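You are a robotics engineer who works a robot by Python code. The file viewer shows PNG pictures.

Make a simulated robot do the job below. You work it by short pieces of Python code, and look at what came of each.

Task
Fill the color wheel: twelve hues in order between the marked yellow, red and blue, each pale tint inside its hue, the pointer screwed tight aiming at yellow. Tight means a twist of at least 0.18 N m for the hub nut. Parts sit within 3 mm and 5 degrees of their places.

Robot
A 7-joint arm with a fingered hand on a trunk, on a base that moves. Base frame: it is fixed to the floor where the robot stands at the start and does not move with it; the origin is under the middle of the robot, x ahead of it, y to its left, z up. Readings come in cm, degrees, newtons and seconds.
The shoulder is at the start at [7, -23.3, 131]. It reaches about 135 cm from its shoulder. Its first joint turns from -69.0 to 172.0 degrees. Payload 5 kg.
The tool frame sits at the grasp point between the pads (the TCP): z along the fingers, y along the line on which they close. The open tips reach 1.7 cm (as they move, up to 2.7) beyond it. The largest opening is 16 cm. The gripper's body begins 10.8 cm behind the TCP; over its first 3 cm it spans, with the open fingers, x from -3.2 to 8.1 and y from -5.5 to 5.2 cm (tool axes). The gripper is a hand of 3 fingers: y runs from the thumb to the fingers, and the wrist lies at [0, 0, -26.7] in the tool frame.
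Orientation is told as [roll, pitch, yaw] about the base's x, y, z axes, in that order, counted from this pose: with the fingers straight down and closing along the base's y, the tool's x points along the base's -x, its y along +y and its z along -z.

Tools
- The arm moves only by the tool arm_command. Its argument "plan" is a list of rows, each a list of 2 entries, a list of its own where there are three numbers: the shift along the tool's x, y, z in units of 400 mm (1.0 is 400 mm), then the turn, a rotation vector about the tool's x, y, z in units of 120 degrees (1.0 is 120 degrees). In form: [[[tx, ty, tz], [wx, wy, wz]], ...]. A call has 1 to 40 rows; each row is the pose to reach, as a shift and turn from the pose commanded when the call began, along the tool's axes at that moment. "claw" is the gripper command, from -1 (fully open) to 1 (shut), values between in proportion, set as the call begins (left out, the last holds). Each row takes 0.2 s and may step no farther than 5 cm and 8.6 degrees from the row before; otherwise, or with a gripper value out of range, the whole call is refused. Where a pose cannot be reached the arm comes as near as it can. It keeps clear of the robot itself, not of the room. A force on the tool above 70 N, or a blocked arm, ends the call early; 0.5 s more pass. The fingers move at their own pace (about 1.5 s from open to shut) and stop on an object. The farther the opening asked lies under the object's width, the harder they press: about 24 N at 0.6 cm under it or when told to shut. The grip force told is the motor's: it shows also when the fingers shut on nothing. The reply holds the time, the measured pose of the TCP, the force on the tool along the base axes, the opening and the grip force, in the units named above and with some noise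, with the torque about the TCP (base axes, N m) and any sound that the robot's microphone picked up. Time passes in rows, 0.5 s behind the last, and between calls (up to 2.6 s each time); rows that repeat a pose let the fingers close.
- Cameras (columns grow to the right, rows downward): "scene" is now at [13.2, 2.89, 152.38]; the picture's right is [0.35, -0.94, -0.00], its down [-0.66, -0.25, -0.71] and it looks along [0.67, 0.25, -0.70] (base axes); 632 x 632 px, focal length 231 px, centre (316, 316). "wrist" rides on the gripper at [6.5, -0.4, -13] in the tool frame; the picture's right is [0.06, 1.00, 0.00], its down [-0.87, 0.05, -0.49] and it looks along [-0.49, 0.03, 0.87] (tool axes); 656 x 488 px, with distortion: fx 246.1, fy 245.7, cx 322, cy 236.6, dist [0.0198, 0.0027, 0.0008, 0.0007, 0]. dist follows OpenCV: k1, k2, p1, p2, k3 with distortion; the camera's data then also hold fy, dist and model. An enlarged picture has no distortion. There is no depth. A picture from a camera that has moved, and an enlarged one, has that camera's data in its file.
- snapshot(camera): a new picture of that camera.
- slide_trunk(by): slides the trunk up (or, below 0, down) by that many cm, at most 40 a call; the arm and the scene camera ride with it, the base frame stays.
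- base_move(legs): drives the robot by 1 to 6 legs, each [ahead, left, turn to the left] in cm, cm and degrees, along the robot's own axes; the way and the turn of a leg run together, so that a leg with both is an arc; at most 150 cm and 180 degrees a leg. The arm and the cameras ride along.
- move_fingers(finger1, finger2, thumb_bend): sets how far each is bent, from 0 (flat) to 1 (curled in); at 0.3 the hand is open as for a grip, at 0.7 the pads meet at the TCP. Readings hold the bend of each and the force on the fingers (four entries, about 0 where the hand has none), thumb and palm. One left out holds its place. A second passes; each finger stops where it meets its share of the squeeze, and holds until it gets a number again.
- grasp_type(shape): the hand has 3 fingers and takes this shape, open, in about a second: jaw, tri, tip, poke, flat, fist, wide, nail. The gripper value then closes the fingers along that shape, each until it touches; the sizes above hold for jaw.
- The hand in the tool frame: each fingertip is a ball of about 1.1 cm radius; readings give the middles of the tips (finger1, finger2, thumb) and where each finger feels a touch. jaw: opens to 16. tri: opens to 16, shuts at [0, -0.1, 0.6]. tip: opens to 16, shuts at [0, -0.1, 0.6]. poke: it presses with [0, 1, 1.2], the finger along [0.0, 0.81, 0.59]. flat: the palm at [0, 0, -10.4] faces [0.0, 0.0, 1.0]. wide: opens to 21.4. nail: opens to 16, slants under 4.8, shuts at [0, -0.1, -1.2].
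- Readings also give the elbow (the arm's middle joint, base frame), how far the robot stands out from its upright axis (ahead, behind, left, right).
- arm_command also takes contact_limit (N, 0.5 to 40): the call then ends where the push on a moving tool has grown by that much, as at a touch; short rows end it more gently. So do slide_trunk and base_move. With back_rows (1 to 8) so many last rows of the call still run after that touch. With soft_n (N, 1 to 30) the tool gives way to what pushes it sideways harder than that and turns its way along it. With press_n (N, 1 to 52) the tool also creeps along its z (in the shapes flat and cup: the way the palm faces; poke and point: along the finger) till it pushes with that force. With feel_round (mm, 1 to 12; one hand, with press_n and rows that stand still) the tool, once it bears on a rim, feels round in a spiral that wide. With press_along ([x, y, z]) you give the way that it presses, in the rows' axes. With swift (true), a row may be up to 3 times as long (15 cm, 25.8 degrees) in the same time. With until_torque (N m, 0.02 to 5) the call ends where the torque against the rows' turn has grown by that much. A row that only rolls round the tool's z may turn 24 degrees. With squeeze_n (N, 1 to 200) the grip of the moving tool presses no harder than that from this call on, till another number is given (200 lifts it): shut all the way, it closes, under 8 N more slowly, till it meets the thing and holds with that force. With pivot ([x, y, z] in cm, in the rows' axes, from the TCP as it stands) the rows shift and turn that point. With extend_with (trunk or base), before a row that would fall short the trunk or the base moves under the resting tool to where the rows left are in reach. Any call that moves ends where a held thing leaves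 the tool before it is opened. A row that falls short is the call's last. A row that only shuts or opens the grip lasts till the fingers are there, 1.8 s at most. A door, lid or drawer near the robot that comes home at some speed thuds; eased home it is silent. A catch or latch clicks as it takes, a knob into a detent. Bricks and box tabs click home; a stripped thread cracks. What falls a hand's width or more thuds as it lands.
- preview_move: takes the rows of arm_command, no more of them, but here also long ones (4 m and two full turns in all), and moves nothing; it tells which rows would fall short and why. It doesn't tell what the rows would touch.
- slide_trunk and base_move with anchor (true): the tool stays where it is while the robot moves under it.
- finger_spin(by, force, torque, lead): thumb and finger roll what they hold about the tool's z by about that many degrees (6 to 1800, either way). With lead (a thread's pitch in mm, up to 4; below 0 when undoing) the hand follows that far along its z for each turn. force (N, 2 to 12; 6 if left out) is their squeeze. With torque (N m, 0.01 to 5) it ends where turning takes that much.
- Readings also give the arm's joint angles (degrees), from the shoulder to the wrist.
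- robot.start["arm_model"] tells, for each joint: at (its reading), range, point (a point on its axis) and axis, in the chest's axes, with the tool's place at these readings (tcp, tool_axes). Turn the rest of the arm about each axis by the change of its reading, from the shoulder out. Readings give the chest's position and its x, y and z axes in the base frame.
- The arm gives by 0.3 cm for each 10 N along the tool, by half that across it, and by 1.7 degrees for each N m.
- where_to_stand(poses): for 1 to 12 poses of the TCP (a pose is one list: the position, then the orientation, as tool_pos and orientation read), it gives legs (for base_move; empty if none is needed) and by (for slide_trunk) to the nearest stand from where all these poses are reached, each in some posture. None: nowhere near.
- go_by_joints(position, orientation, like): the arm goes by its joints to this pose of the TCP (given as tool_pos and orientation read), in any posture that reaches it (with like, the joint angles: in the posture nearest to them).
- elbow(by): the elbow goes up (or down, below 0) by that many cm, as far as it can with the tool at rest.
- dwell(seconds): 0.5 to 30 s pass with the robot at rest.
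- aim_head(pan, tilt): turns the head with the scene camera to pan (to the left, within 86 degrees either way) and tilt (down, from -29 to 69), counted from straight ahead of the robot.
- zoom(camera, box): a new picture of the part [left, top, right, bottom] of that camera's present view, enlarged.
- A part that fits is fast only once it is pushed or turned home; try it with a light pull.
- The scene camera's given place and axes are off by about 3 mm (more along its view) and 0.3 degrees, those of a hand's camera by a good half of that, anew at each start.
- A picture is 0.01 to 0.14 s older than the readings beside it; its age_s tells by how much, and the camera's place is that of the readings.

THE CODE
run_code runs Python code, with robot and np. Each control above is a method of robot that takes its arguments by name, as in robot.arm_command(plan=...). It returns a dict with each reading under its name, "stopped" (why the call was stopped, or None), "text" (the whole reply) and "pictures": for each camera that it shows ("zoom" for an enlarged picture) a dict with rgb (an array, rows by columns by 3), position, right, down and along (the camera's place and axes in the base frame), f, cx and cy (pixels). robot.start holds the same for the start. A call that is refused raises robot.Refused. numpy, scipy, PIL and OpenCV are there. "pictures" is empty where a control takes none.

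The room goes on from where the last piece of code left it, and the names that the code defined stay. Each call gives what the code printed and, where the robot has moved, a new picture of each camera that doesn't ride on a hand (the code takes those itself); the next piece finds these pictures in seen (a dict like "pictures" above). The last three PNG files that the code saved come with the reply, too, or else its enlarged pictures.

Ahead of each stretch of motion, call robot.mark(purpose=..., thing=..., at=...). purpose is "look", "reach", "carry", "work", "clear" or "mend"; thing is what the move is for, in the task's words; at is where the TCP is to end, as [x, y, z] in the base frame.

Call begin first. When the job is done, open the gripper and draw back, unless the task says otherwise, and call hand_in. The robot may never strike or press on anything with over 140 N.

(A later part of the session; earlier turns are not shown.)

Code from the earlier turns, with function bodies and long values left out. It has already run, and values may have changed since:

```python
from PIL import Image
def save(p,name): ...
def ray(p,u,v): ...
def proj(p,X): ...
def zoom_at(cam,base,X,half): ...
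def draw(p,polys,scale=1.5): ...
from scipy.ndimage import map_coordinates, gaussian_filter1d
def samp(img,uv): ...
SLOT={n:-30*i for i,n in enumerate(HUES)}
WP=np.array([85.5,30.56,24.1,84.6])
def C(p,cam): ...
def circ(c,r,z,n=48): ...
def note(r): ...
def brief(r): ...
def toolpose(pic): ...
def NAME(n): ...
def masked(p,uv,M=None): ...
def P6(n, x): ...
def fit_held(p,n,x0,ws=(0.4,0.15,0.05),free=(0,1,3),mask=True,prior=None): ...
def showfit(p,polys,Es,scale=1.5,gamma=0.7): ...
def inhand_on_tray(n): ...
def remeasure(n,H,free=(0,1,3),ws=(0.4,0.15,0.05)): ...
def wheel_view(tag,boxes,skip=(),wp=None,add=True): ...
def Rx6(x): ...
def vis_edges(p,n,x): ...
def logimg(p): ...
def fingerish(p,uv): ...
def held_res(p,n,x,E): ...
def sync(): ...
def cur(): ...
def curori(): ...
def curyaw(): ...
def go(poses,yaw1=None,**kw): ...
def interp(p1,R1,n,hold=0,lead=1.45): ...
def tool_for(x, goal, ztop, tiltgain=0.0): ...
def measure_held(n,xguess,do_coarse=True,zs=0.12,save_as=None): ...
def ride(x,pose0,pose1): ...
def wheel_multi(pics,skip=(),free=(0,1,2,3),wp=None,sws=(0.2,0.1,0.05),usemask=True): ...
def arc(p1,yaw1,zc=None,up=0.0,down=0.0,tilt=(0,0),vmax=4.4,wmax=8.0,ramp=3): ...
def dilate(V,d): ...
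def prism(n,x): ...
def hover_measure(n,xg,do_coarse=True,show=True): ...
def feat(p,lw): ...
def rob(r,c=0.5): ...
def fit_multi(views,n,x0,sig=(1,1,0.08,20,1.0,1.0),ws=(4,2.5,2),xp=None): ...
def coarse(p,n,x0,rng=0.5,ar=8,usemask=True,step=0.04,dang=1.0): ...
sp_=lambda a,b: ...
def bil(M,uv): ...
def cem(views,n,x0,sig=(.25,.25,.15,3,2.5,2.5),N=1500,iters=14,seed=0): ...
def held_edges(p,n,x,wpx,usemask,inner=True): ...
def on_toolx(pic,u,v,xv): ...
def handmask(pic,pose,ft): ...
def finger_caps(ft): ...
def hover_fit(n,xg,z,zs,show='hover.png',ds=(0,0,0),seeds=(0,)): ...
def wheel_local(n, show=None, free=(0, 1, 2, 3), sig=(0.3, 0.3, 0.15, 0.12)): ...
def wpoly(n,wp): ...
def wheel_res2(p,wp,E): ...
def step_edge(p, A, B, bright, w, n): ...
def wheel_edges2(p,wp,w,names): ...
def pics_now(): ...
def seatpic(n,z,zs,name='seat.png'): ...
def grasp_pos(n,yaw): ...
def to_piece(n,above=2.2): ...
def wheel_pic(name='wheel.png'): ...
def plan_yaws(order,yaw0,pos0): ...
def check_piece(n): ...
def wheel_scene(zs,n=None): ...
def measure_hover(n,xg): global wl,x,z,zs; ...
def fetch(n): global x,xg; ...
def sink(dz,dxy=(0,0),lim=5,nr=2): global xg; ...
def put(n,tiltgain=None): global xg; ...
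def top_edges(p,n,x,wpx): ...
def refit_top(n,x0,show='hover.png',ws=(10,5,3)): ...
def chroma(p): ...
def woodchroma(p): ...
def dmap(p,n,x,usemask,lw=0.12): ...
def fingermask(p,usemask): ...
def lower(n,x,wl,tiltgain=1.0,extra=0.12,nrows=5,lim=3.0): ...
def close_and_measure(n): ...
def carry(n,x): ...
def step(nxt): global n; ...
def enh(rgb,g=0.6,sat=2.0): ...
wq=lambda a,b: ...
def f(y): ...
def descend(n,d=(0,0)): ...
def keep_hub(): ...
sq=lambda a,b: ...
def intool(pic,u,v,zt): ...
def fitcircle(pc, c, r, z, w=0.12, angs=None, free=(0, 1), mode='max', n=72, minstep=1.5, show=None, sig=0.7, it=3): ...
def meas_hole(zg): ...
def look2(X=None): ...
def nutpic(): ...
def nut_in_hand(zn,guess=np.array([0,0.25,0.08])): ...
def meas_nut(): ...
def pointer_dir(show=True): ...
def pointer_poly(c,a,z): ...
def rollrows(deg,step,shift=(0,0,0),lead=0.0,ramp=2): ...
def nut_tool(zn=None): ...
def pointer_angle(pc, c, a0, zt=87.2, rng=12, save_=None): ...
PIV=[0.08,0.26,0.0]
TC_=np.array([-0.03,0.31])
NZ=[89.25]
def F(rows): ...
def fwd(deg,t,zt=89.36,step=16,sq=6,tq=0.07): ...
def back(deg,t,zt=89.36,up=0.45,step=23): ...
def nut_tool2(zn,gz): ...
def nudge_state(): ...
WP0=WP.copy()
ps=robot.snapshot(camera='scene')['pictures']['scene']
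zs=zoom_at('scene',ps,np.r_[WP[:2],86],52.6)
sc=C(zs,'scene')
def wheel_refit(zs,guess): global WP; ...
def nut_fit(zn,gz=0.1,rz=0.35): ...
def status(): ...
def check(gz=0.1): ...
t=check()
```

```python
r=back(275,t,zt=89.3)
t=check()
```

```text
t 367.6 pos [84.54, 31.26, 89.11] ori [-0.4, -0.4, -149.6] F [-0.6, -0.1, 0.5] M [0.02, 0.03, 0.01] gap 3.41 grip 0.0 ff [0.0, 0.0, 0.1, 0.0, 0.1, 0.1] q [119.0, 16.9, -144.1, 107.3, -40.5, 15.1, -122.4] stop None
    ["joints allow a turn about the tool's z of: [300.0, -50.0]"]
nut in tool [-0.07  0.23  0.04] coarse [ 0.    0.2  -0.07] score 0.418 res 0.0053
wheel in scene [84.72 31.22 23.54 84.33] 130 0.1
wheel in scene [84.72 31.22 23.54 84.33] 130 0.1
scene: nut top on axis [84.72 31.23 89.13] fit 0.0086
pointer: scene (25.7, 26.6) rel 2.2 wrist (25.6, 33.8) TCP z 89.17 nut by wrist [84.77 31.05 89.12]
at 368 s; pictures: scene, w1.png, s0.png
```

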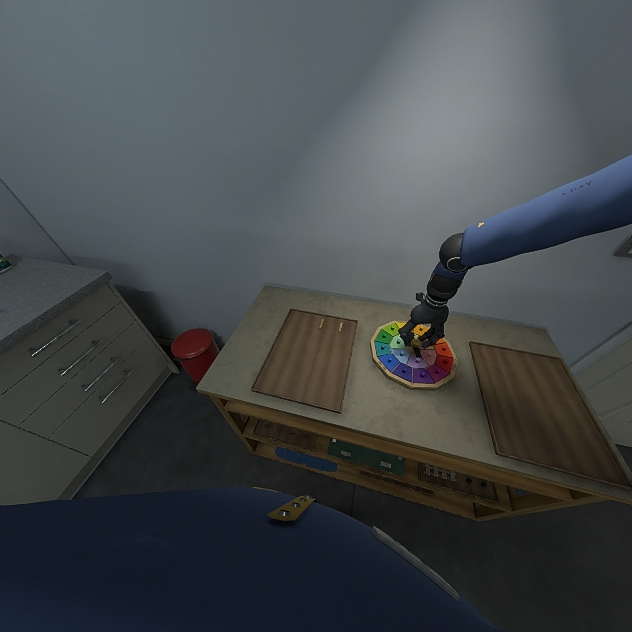

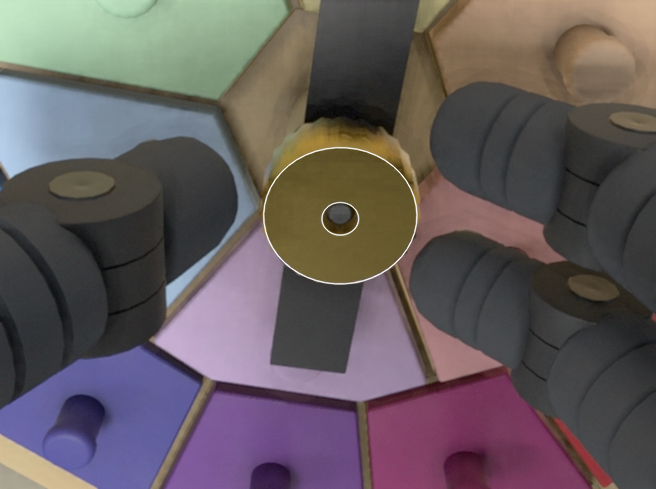

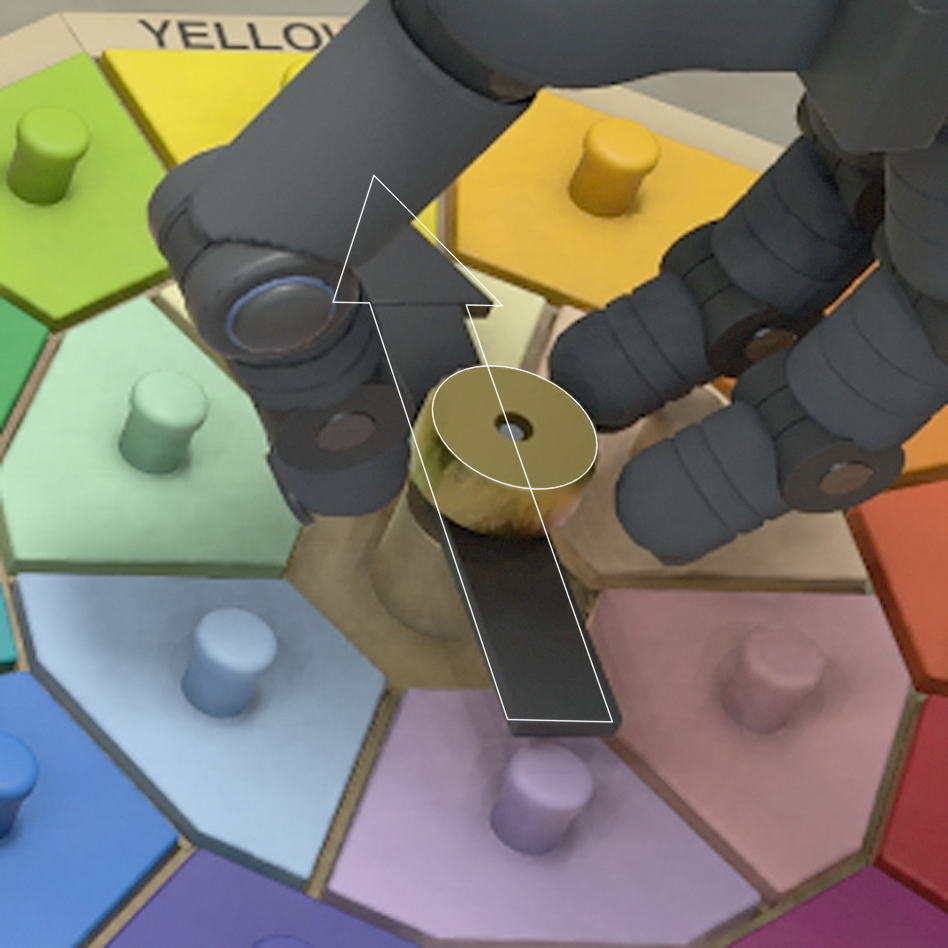

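```python
r=fwd(275,t,zt=89.27,step=13)
t=check()
```

```text
t 373.3 pos [84.35, 31.07, 89.44] ori [-0.4, 0.3, -64.9] F [-2.6, -1.2, 0.6] M [0.06, 0.0, 0.03] gap 2.06 grip 5.6 ff [2.5, 1.8, 0.0, 0.0, 5.0, 0.0] q [100.6, 30.4, -113.0, 104.9, -70.8, 4.6, 142.8] stop None
    ['touch: [[0.78, 1.48, 0.57], [-0.92, 1.38, 0.61], [-0.14, -1.29, 0.47]]', "joints allow a turn about the tool's z of: [30.0, -320.0]"]
nut in tool [-0.12  0.31  0.47] coarse [-0.1   0.3   0.45] score 0.424 res 0.0034
wheel in scene [84.73 31.23 23.55 84.33] 131 0.14
wheel in scene [84.73 31.23 23.55 84.33] 131 0.14
scene: nut top on axis [84.73 31.23 89.06] fit 0.0138
pointer: scene (25.7, 25.7) rel 2.2 wrist (25.3, 11.6) TCP z 89.52 nut by wrist [84.75 31.05 89.  ]
at 373 s; pictures: scene, w1.png, s0.png
```

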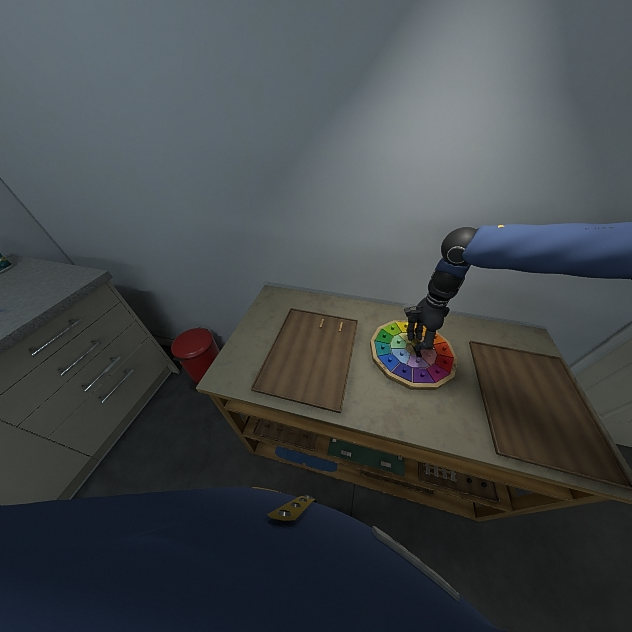

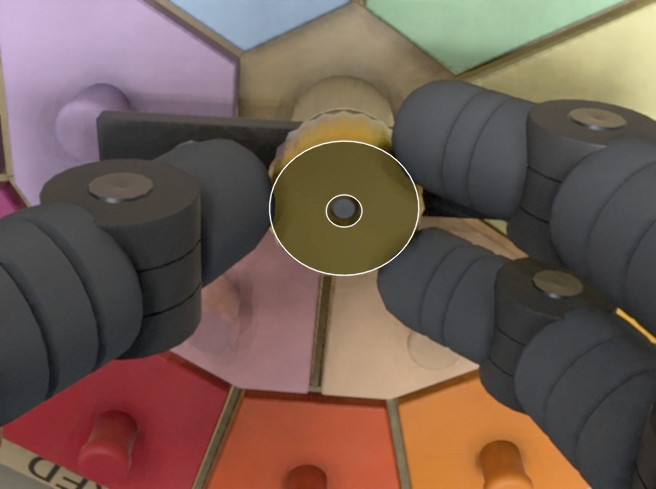

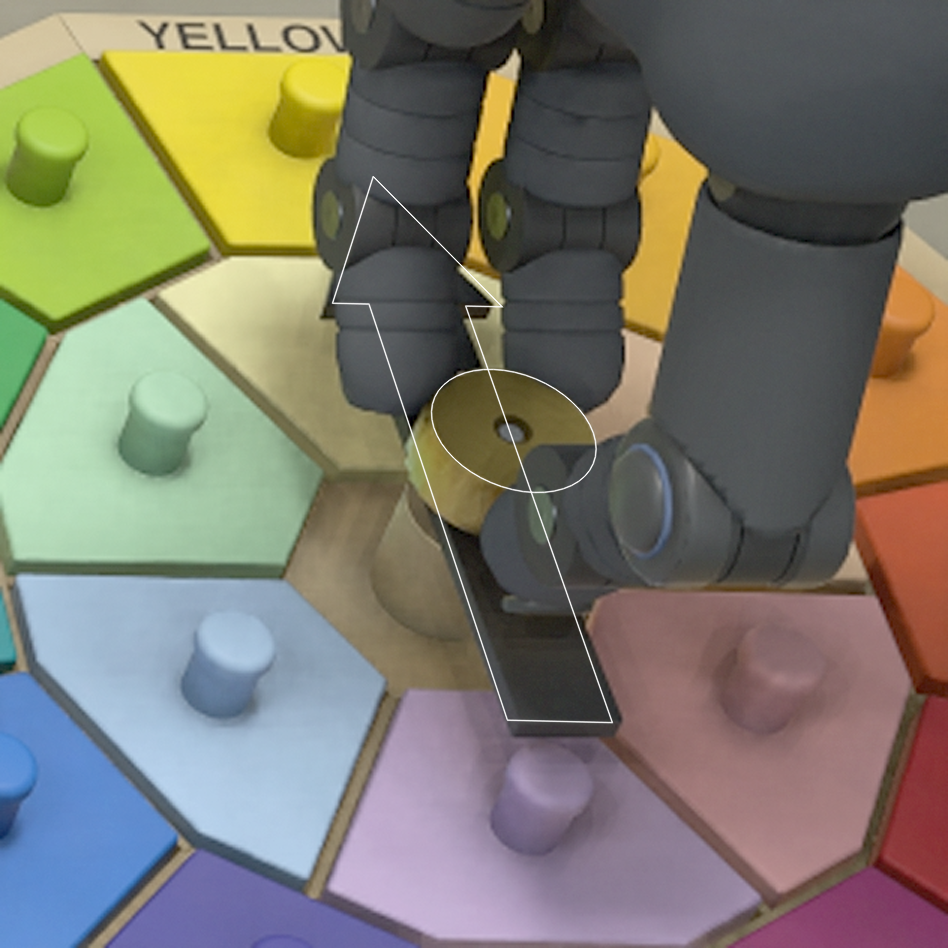

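```python
r=back(275,t,zt=89.3)
t=check()
```

```text
t 377.7 pos [84.34, 31.21, 89.06] ori [-0.2, -0.2, -149.6] F [0.2, 0.6, 0.0] M [-0.03, 0.0, 0.03] gap 3.5 grip 0.1 ff [0.1, 0.0, 0.0, 0.0, 0.1, 0.0] q [118.0, 18.1, -142.1, 107.4, -42.8, 14.1, -123.1] stop None
    ["joints allow a turn about the tool's z of: [300.0, -50.0]"]
nut in tool [0.06 0.24 0.  ] coarse [0.   0.25 0.1 ] score 0.42 res 0.0047
wheel in scene [84.71 31.24 23.55 84.33] 129 0.1
wheel in scene [84.71 31.24 23.55 84.33] 129 0.1
scene: nut top on axis [84.71 31.25 89.06] fit 0.0066
pointer: scene (25.7, 27.4) rel 2.1 wrist (25.7, 32.6) TCP z 89.06 nut by wrist [84.68 31.26 89.13]
at 378 s; pictures: scene, w1.png, s0.png
```

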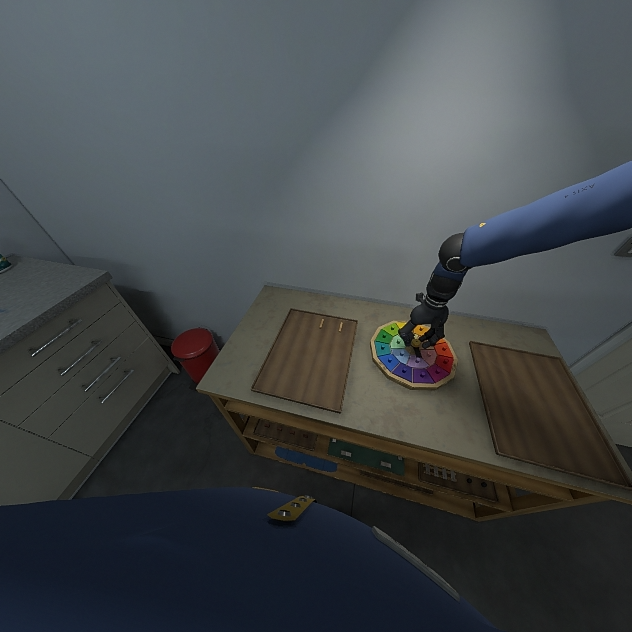

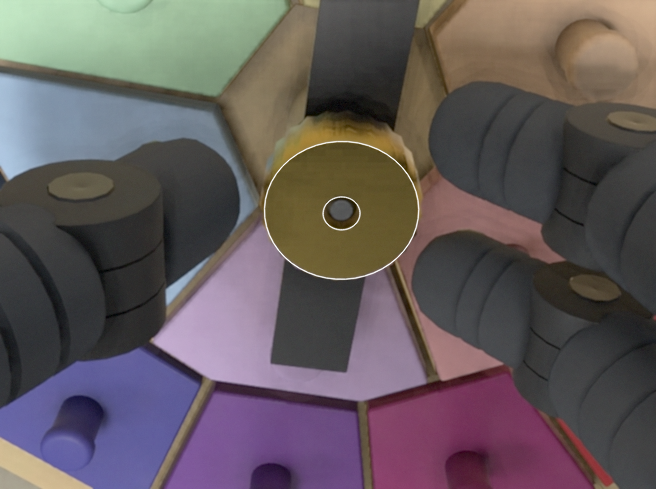

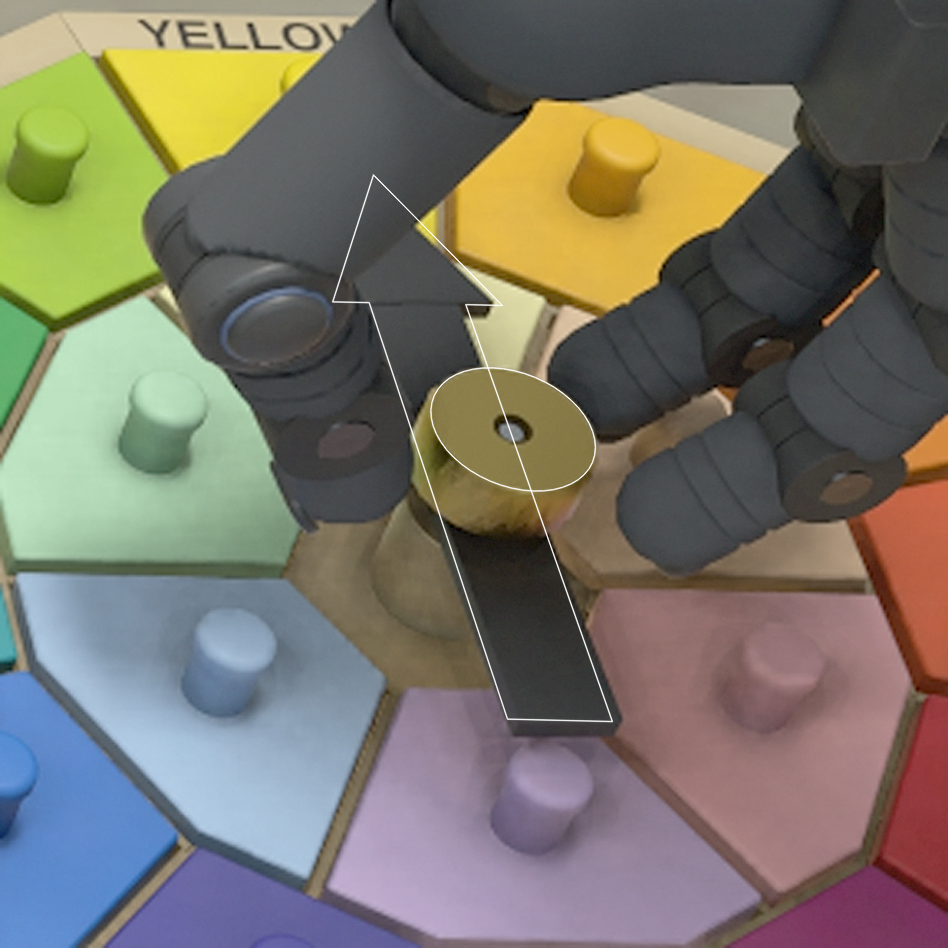

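```python
r=fwd(275,t,zt=89.2,step=12)
t=check(0.25)
```

```text
t 383.4 pos [84.35, 30.87, 89.35] ori [-0.1, 0.1, -64.9] F [0.4, 0.4, 1.2] M [0.03, -0.02, 0.05] gap 2.15 grip 4.7 ff [3.9, 1.9, 0.0, 0.0, 3.5, 0.1] q [100.2, 30.6, -112.7, 105.1, -71.0, 3.9, 142.9] stop None
    ['touch: [[0.98, 1.39, 0.61], [-0.78, 1.49, 0.67], [0.29, -1.16, 0.49]]', "joints allow a turn about the tool's z of: [30.0, -320.0]"]
nut in tool [-0.03  0.33  0.38] coarse [0.   0.3  0.25] score 0.422 res 0.0032
wheel in scene [84.71 31.23 23.55 84.33] 130 0.07
wheel in scene [84.71 31.23 23.55 84.33] 130 0.07
scene: nut top on axis [84.71 31.24 89.03] fit 0.0107
pointer: scene (24.3, 26.3) rel 0.8 wrist (23.8, 10.6) TCP z 89.42 nut by wrist [84.76 31.16 88.95]
at 383 s; pictures: scene, w1.png, s0.png
```

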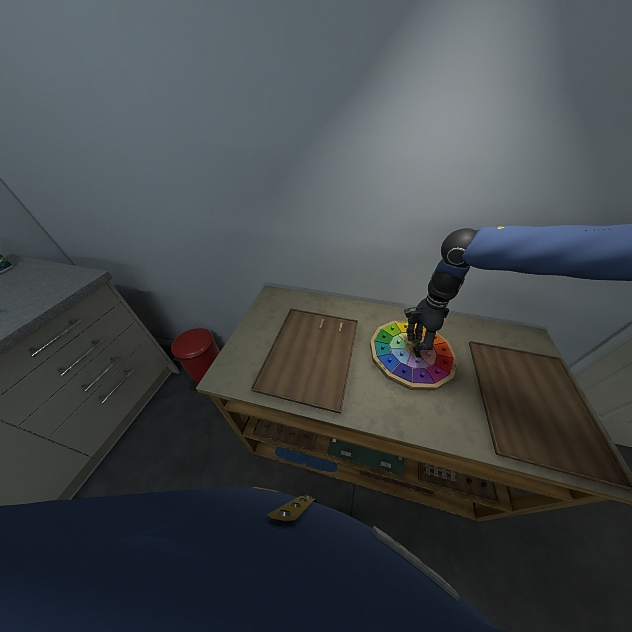

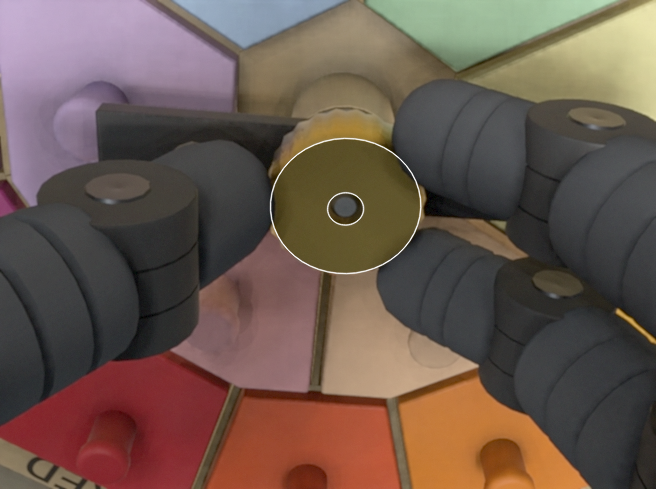

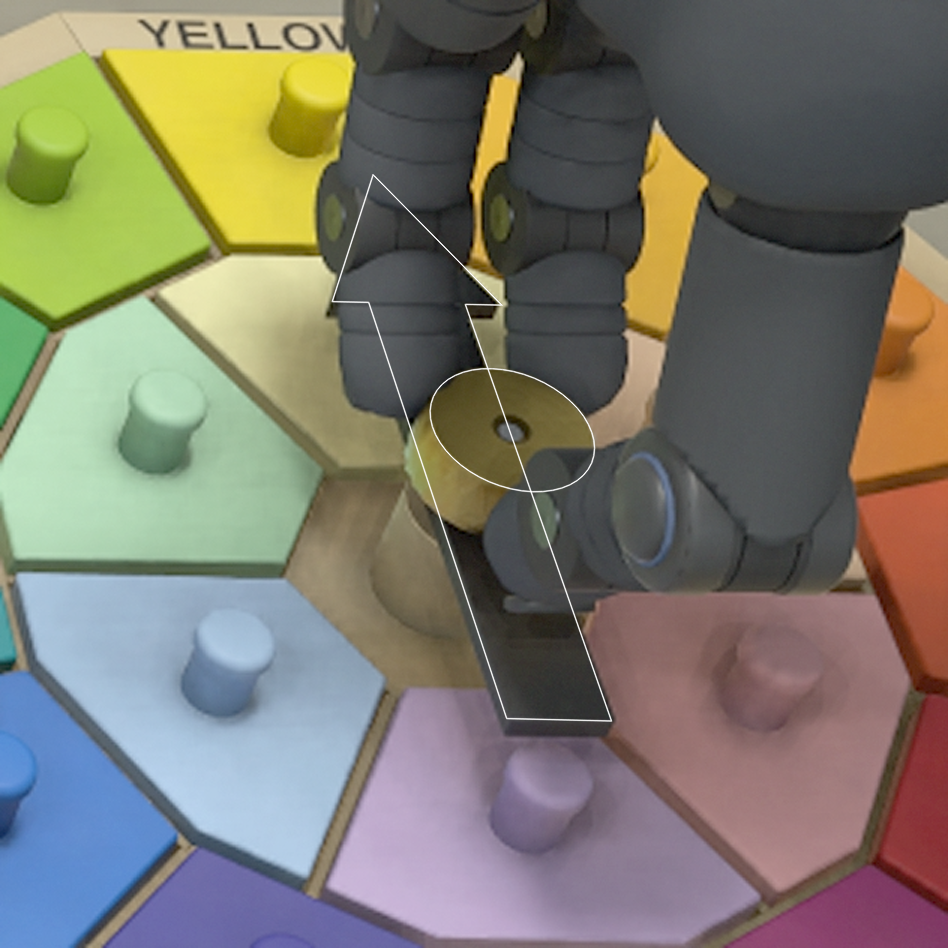

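```python
r=back(112,t,zt=89.25)
t=check(0.2)
```

```text
t 386.1 pos [84.94, 31.15, 89.26] ori [0.3, 0.3, 47.5] F [-0.5, 0.0, 0.0] M [-0.03, 0.0, 0.0] gap 3.41 grip 0.1 ff [0.0, 0.0, 0.1, 0.1, 0.0, 0.1] q [107.7, 26.5, -124.6, 105.0, -60.9, 8.8, 33.0] stop None
    ["joints allow a turn about the tool's z of: [140.0, -210.0]"]
nut in tool [0.15 0.28 0.08] coarse [0.1  0.25 0.2 ] score 0.417 res 0.0031
wheel in scene [84.71 31.23 23.55 84.33] 136 0.08
wheel in scene [84.71 31.23 23.55 84.33] 136 0.08
scene: nut top on axis [84.71 31.22 89.03] fit 0.0135
pointer: scene (24.4, 21.3) rel 0.9 wrist (24.3, 22.9) TCP z 89.12 nut by wrist [84.62 31.12 89.12]
at 386 s; pictures: scene, w1.png, s0.png
```

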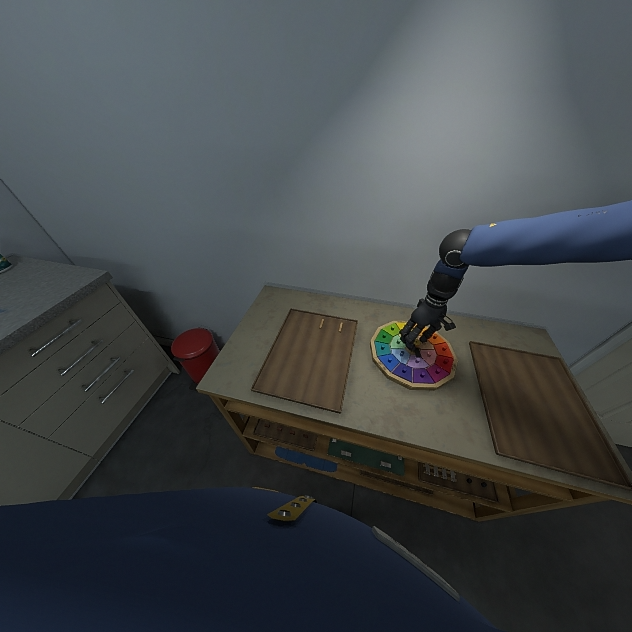

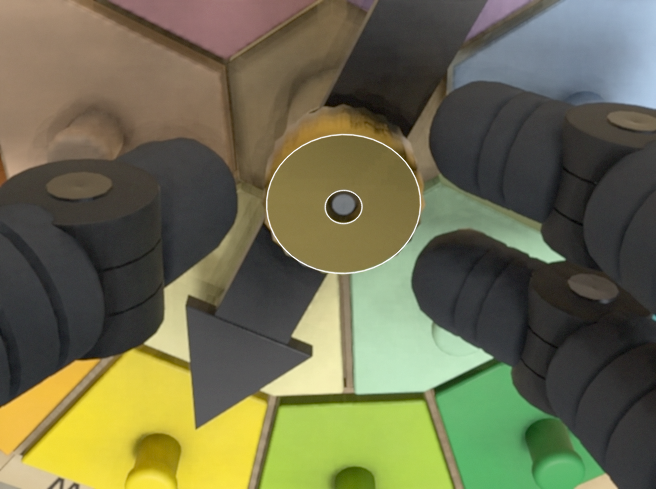

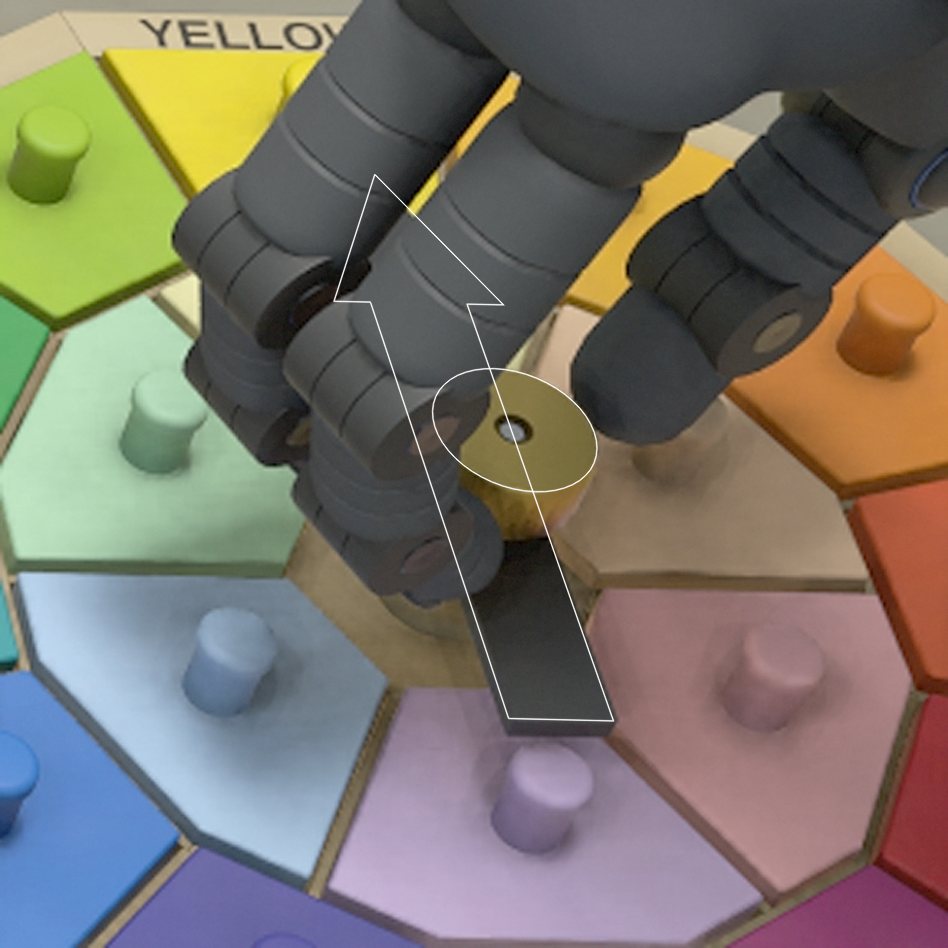

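```python
sh=np.array([t[0]-TC_[0],t[1]-TC_[1],0.0])
rows=[[list(sh/40),[0,0,0]]]*4+[[list(sh/40),[0,0,a/120]] for a in np.arange(3,46,3.0)]
r=note(robot.arm_command(plan=F(rows),claw=1,squeeze_n=18,until_torque=0.13,pivot=PIV));brief(r);print(r['fingertips']);sync()
t=check(0.1)
```

```text
t 388.7 pos [84.9, 30.94, 89.24] ori [0.7, 0.2, 36.0] F [-0.7, 0.1, -0.1] M [0.02, 0.0, 0.06] gap 1.87 grip 18.3 ff [10.7, 10.2, 0.1, 0.0, 16.4, 0.0] q [106.6, 27.7, -122.8, 105.2, -62.1, 8.2, 43.8] stop stopped in row 9: the torque grew by the amount asked; the commanded pose is now the measured one
    ['touch: [[0.92, 1.37, 0.67], [-1.06, 1.19, 0.6], [-0.08, -1.34, 0.56]]', "joints allow a turn about the tool's z of: [130.0, -220.0]", 'stopped in row 9: the torque grew by the amount asked; the commanded pose is now the measured one']
[[1.53, 1.88, 0.63], [-1.41, 1.92, 0.59], [-0.02, -2.13, 0.4]]
nut in tool [-0.06  0.26  0.1 ] coarse [-0.05  0.3   0.1 ] score 0.418 res 0.0058
wheel in scene [84.72 31.23 23.53 84.33] 128 0.08
wheel in scene [84.72 31.23 23.53 84.33] 128 0.08
scene: nut top on axis [84.72 31.24 89.03] fit 0.0102
pointer: scene (24.0, 22.7) rel 0.5 wrist (23.9, 23.3) TCP z 89.12 nut by wrist [84.71 31.22 89.11]
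at 389 s; pictures: scene, w1.png, s0.png
```

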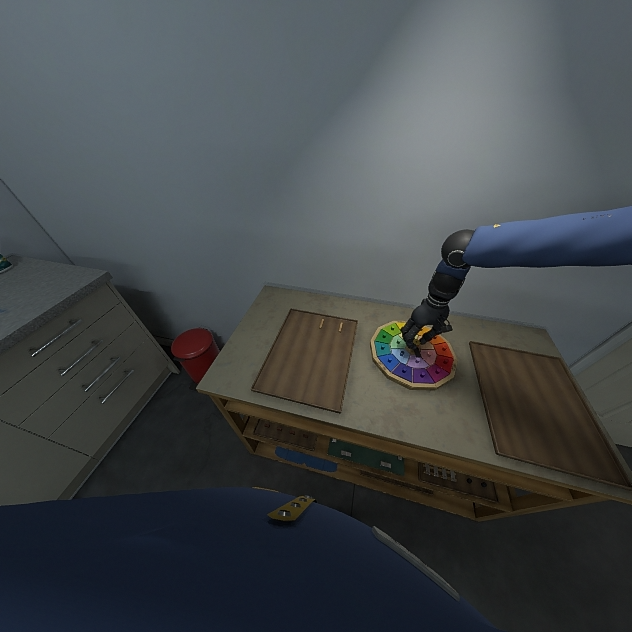

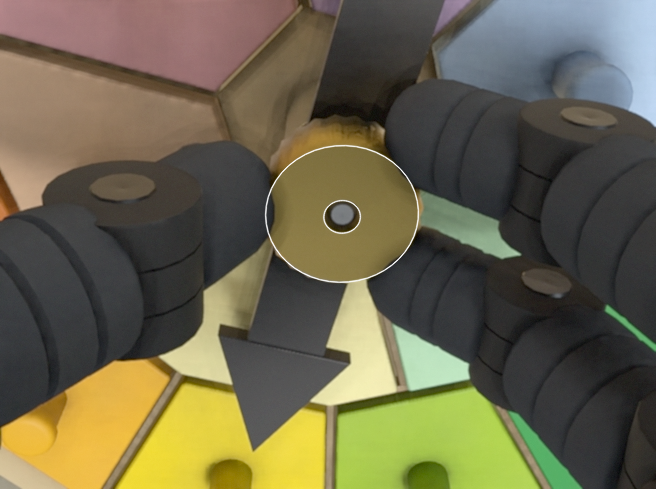

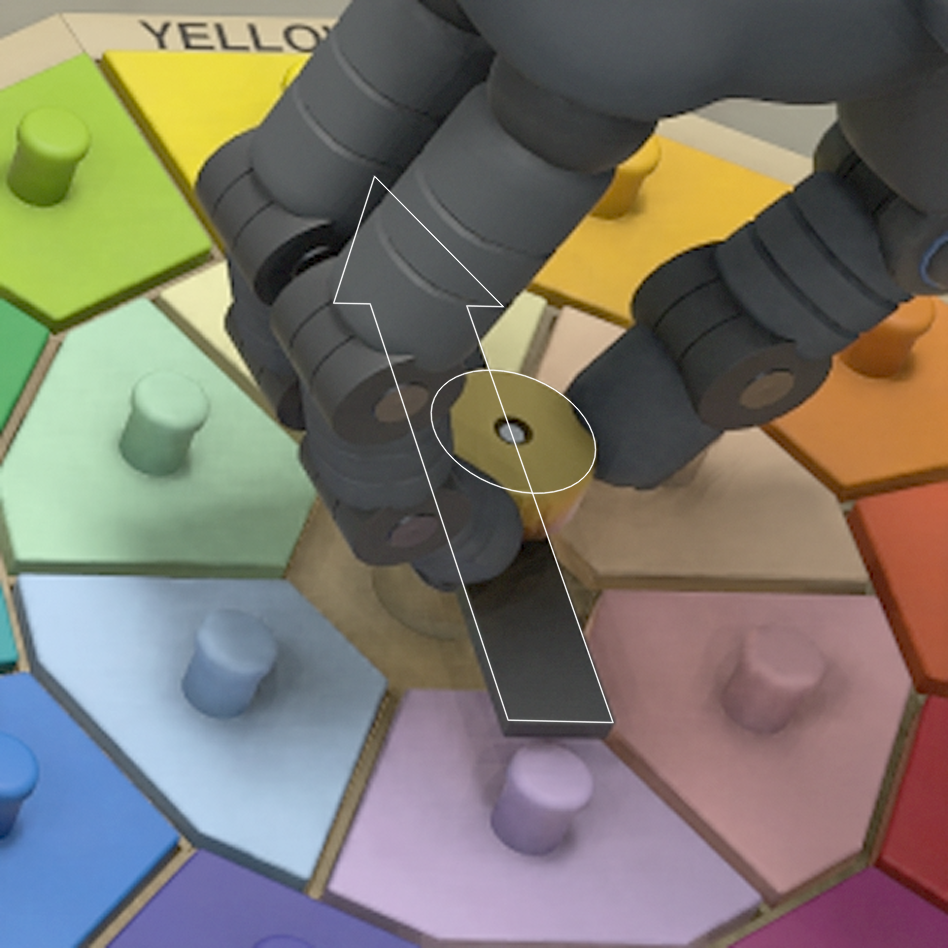

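```python
rows=[[[0,0,0],[0,0,a/120]] for a in np.arange(2.5,38,2.5)]
r=note(robot.arm_command(plan=F(rows),claw=1,squeeze_n=24,until_torque=0.21,pivot=PIV));brief(r);print(r['fingertips']);print(r['text']);sync()
t=check(0.1)
```

```text
t 392.9 pos [84.74, 30.9, 89.06] ori [0.5, 0.5, 14.0] F [-1.0, 2.3, -0.1] M [0.06, -0.01, 0.16] gap 1.89 grip 24.4 ff [15.2, 14.5, 0.0, 0.0, 21.3, 0.0] q [104.9, 28.7, -120.2, 105.2, -64.4, 7.2, 65.2] stop stopped in row 10: the torque grew by the amount asked; the commanded pose is now the measured one
    ['touch: [[0.96, 1.25, 0.56], [-1.12, 1.33, 0.65], [-0.03, -1.14, 0.35]]', "joints allow a turn about the tool's z of: [110.0, -240.0]", 'stopped in row 10: the torque grew by the amount asked; the commanded pose is now the measured one']
[[1.53, 1.88, 0.63], [-1.41, 1.92, 0.59], [-0.02, -2.13, 0.4]]
time: 392.9
tool_pos: [84.74, 30.9, 89.06]
orientation: [0.5, 0.5, 14.0]
contact_force: [-1.0, 2.3, -0.1]
moment: [0.06, -0.01, 0.16]
finger_gap: 1.89
grasp_force: 24.4
shape: tip
bend: [0.66, 0.66, 0.65]
finger forces: [15.2, 14.5, 0.0, 0.0, 21.3, 0.0]
fingertips: [[1.53, 1.88, 0.63], [-1.41, 1.92, 0.59], [-0.02, -2.13, 0.4]]
touch: [[0.96, 1.25, 0.56], [-1.12, 1.33, 0.65], [-0.03, -1.14, 0.35]]
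joint angles: [104.9, 28.7, -120.2, 105.2, -64.4, 7.2, 65.2]
elbow: [70.41, -5.49, 143.14]
joints allow a turn about the tool's z of: [110.0, -240.0]
trunk travel left (down, up): [-71.0, 23.0]
robot x, y, heading: [9.79, 37.16, 4.4]
stands out: [79.7, 28.0, 28.0, 57.2]
chest position: [10.7, 36.92, 131.97]
chest axes: [[0.9967, 0.0809, -0.0051], [-0.0809, 0.9967, 0.0031], [0.0053, -0.0027, 1.0]]
head pan, tilt: [20.6, 44.5]
stopped in row 10: the torque grew by the amount asked; the commanded pose is now the measured one
nut in tool [-0.12  0.28  0.13] coarse [-0.1  0.3  0.1] score 0.403 res 0.0058
wheel in scene [84.72 31.23 23.53 84.33] 127 0.09
wheel in scene [84.72 31.23 23.53 84.33] 127 0.09
scene: nut top on axis [84.72 31.24 89.03] fit 0.0078
pointer: scene (23.7, 24.5) rel 0.2 wrist (23.4, 15.1) TCP z 89.16 nut by wrist [84.82 31.17 89.04]
at 393 s; pictures: scene, w1.png, s0.png
```

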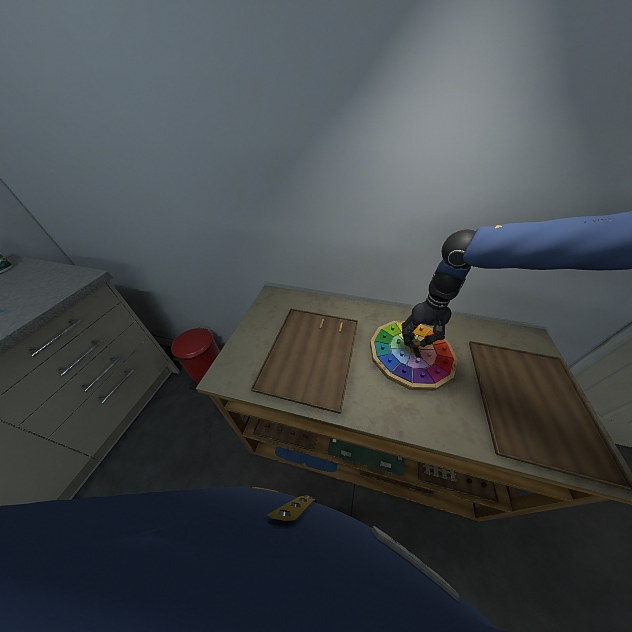

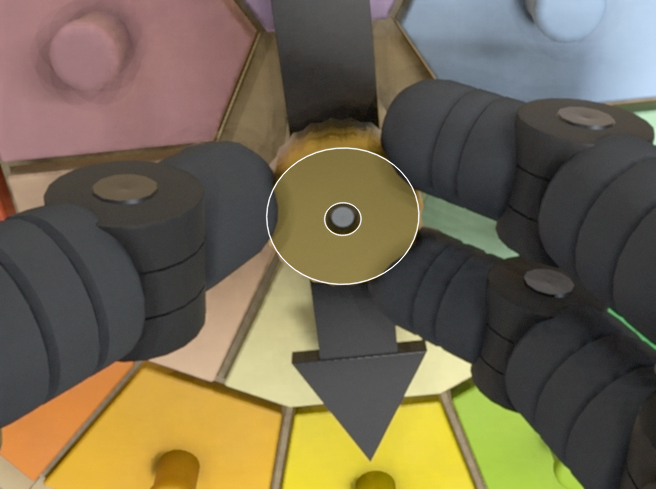

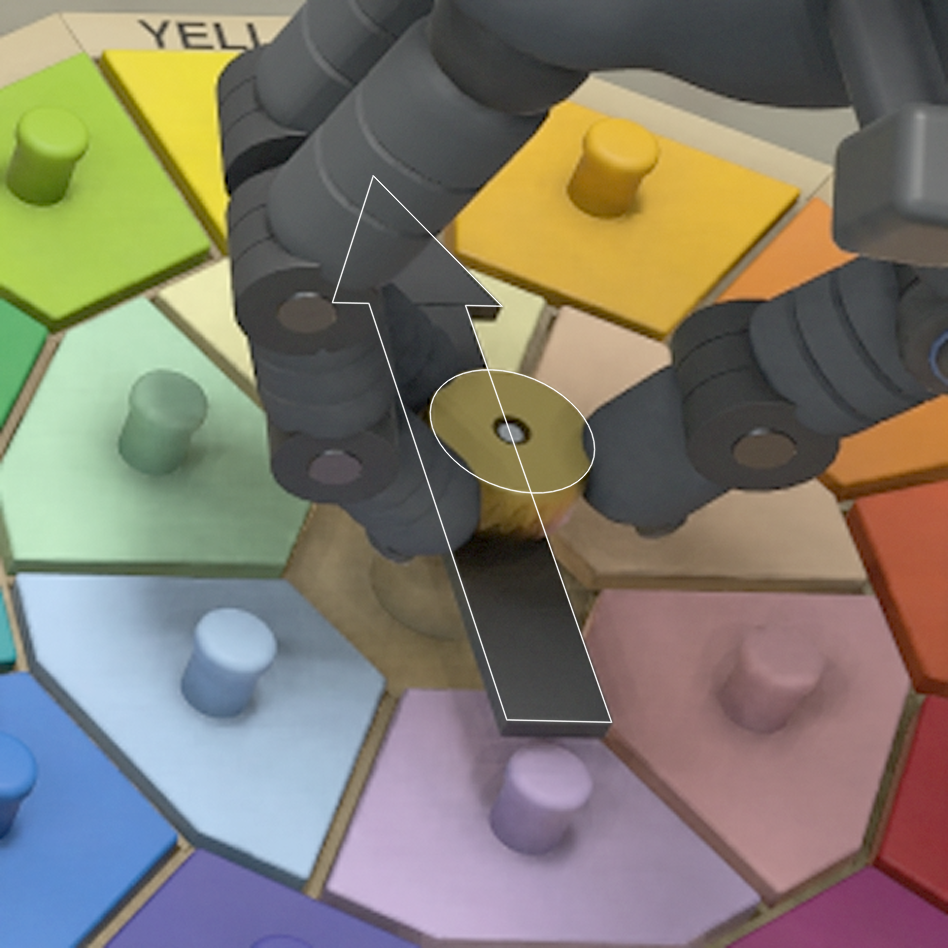

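```python
rows=[[[0,0,0],[0,0,a/120]] for a in (2.5,5,7,9)]
r=note(robot.arm_command(plan=F(rows),until_torque=0.2,pivot=PIV));brief(r);print(r['fingertips']);sync()
t=check(0.1)
```

```text
t 394.7 pos [84.63, 30.89, 89.13] ori [0.3, 0.4, 5.2] F [-0.1, 0.1, 0.7] M [0.02, -0.02, 0.3] gap 1.91 grip 24.5 ff [14.8, 14.2, 0.0, 0.0, 22.9, 0.0] q [104.1, 29.0, -119.0, 105.3, -65.6, 6.4, 73.9] stop None
    ['touch: [[0.95, 1.23, 0.6], [-1.1, 1.3, 0.6], [0.01, -1.2, 0.42]]', "joints allow a turn about the tool's z of: [100.0, -250.0]"]
[[1.44, 1.8, 0.62], [-1.41, 1.92, 0.59], [-0.02, -2.13, 0.4]]
nut in tool [-0.15  0.26  0.14] coarse [-0.15  0.3   0.1 ] score 0.399 res 0.0061
wheel in scene [84.72 31.23 23.53 84.33] 126 0.08
wheel in scene [84.72 31.23 23.53 84.33] 126 0.08
scene: nut top on axis [84.72 31.23 89.02] fit 0.0059
pointer: scene (23.6, 26.1) rel 0.1 wrist (23.3, 13.0) TCP z 89.17 nut by wrist [84.72 31.16 89.11]
at 395 s; pictures: scene, w1.png, s0.png
```

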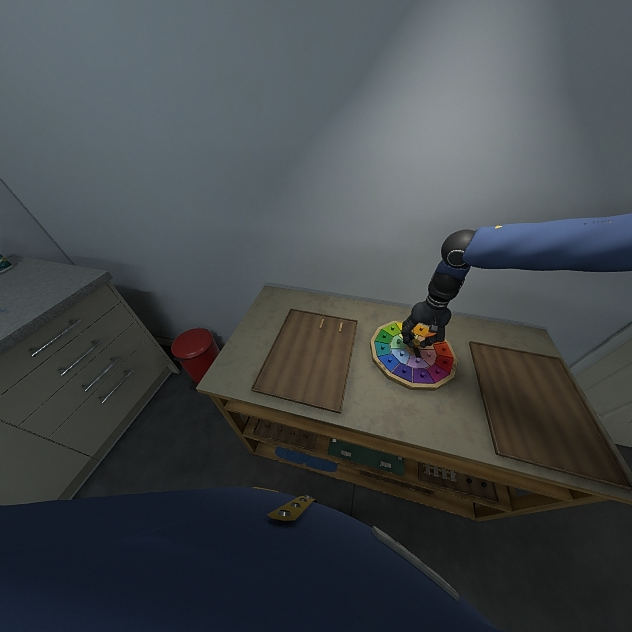

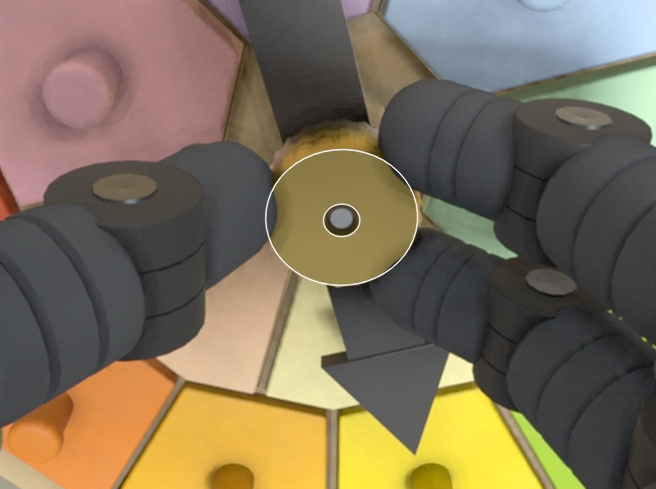

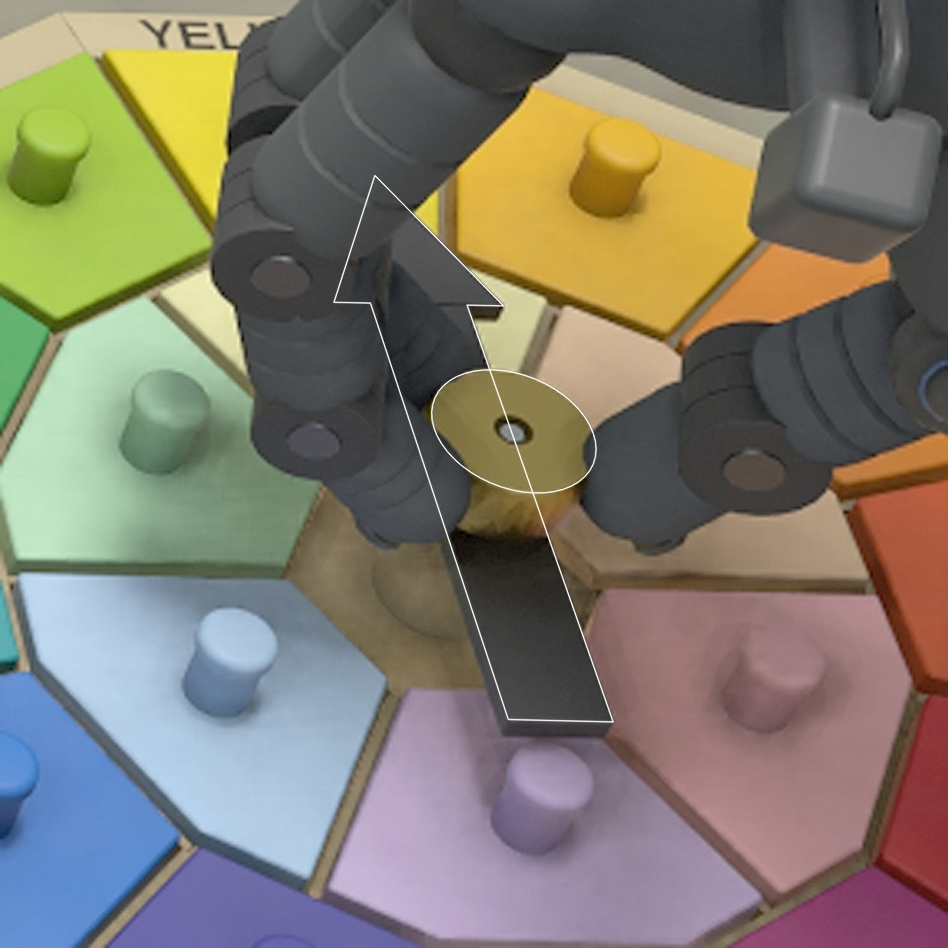

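```python
sync();p,R=cur()
tgt=np.array([78.0,16.0,109.0])
robot.mark(purpose='clear',thing='hub nut',at=[float(x) for x in tgt])
zs_=[0.03,0.25,1.0,2.6,5.0,7.8,10.6,13.2,15.5,17.4,18.8,19.6,19.9]
hs_=[0,0,0,0,0.02,0.1,0.23,0.40,0.58,0.76,0.89,0.97,1.0]
poses=[(np.r_[p[:2]+h*(tgt-p)[:2],p[2]+dz],R) for dz,h in zip(zs_,hs_)]
r=go(poses,claw=-1);print(r['text'])
ps=robot.snapshot(camera='scene')['pictures']['scene']
zs=zoom_at('scene',ps,np.r_[WP[:2],85],52.6);save(zs,'s1.png')
ws,X,sc2=status();a=pointer_angle(sc2,ws[:2],24);print('pointer',a,'rel',a[0]-ws[2],'wheel moved',WP-WP0)
pw=sync();save(pw,'w0.png')
```

```text
t 399.4 pos [77.99, 16.07, 109.04] ori [0.2, 0.3, 4.6] F [-0.1, -0.3, -0.7] M [-0.02, -0.05, 0.0] gap 15.94 grip 0.1 ff [0.1, 0.1, 0.0, 0.0, 0.1, 0.0] q [125.7, 45.4, -120.9, 119.7, -74.4, 19.2, 70.1] stop None
    ["joints allow a turn about the tool's z of: [100.0, -240.0]"]
    err [0.04 0.18 0.08] [ 0.03 -0.12 -0.7 ] cam-read [0.05 0.11 0.2 ]
time: 399.4
tool_pos: [77.99, 16.07, 109.04]
orientation: [0.2, 0.3, 4.6]
contact_force: [-0.1, -0.3, -0.7]
moment: [-0.02, -0.05, 0.0]
finger_gap: 15.94
grasp_force: 0.1
shape: tip
bend: [0.3, 0.3, 0.3]
finger forces: [0.1, 0.1, 0.0, 0.0, 0.1, 0.0]
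fingertips: [[1.5, 9.11, 0.57], [-1.51, 9.15, 0.57], [0.03, -9.16, 0.44]]
joint angles: [125.7, 45.4, -120.9, 119.7, -74.4, 19.2, 70.1]
elbow: [56.62, -20.22, 154.69]
joints allow a turn about the tool's z of: [100.0, -240.0]
trunk travel left (down, up): [-71.0, 23.0]
robot x, y, heading: [9.79, 37.16, 4.4]
stands out: [71.9, 28.0, 28.0, 71.2]
chest position: [10.58, 36.7, 131.85]
chest axes: [[0.9967, 0.0807, -0.0039], [-0.0807, 0.9967, 0.0043], [0.0042, -0.004, 1.0]]
head pan, tilt: [20.6, 44.5]
wheel in scene [84.72 31.23 23.53 84.33] 156 0.06
wheel in scene [84.72 31.23 23.53 84.33] 156 0.06
scene: nut top on axis [84.72 31.23 89.04] fit 0.0083
pointer (23.8, 25.2) rel 0.2745384520520382 wheel moved [-0.65  0.39 -0.79  0.  ]
at 399 s; pictures: scene, s1.png, s0.png, w0.png
```

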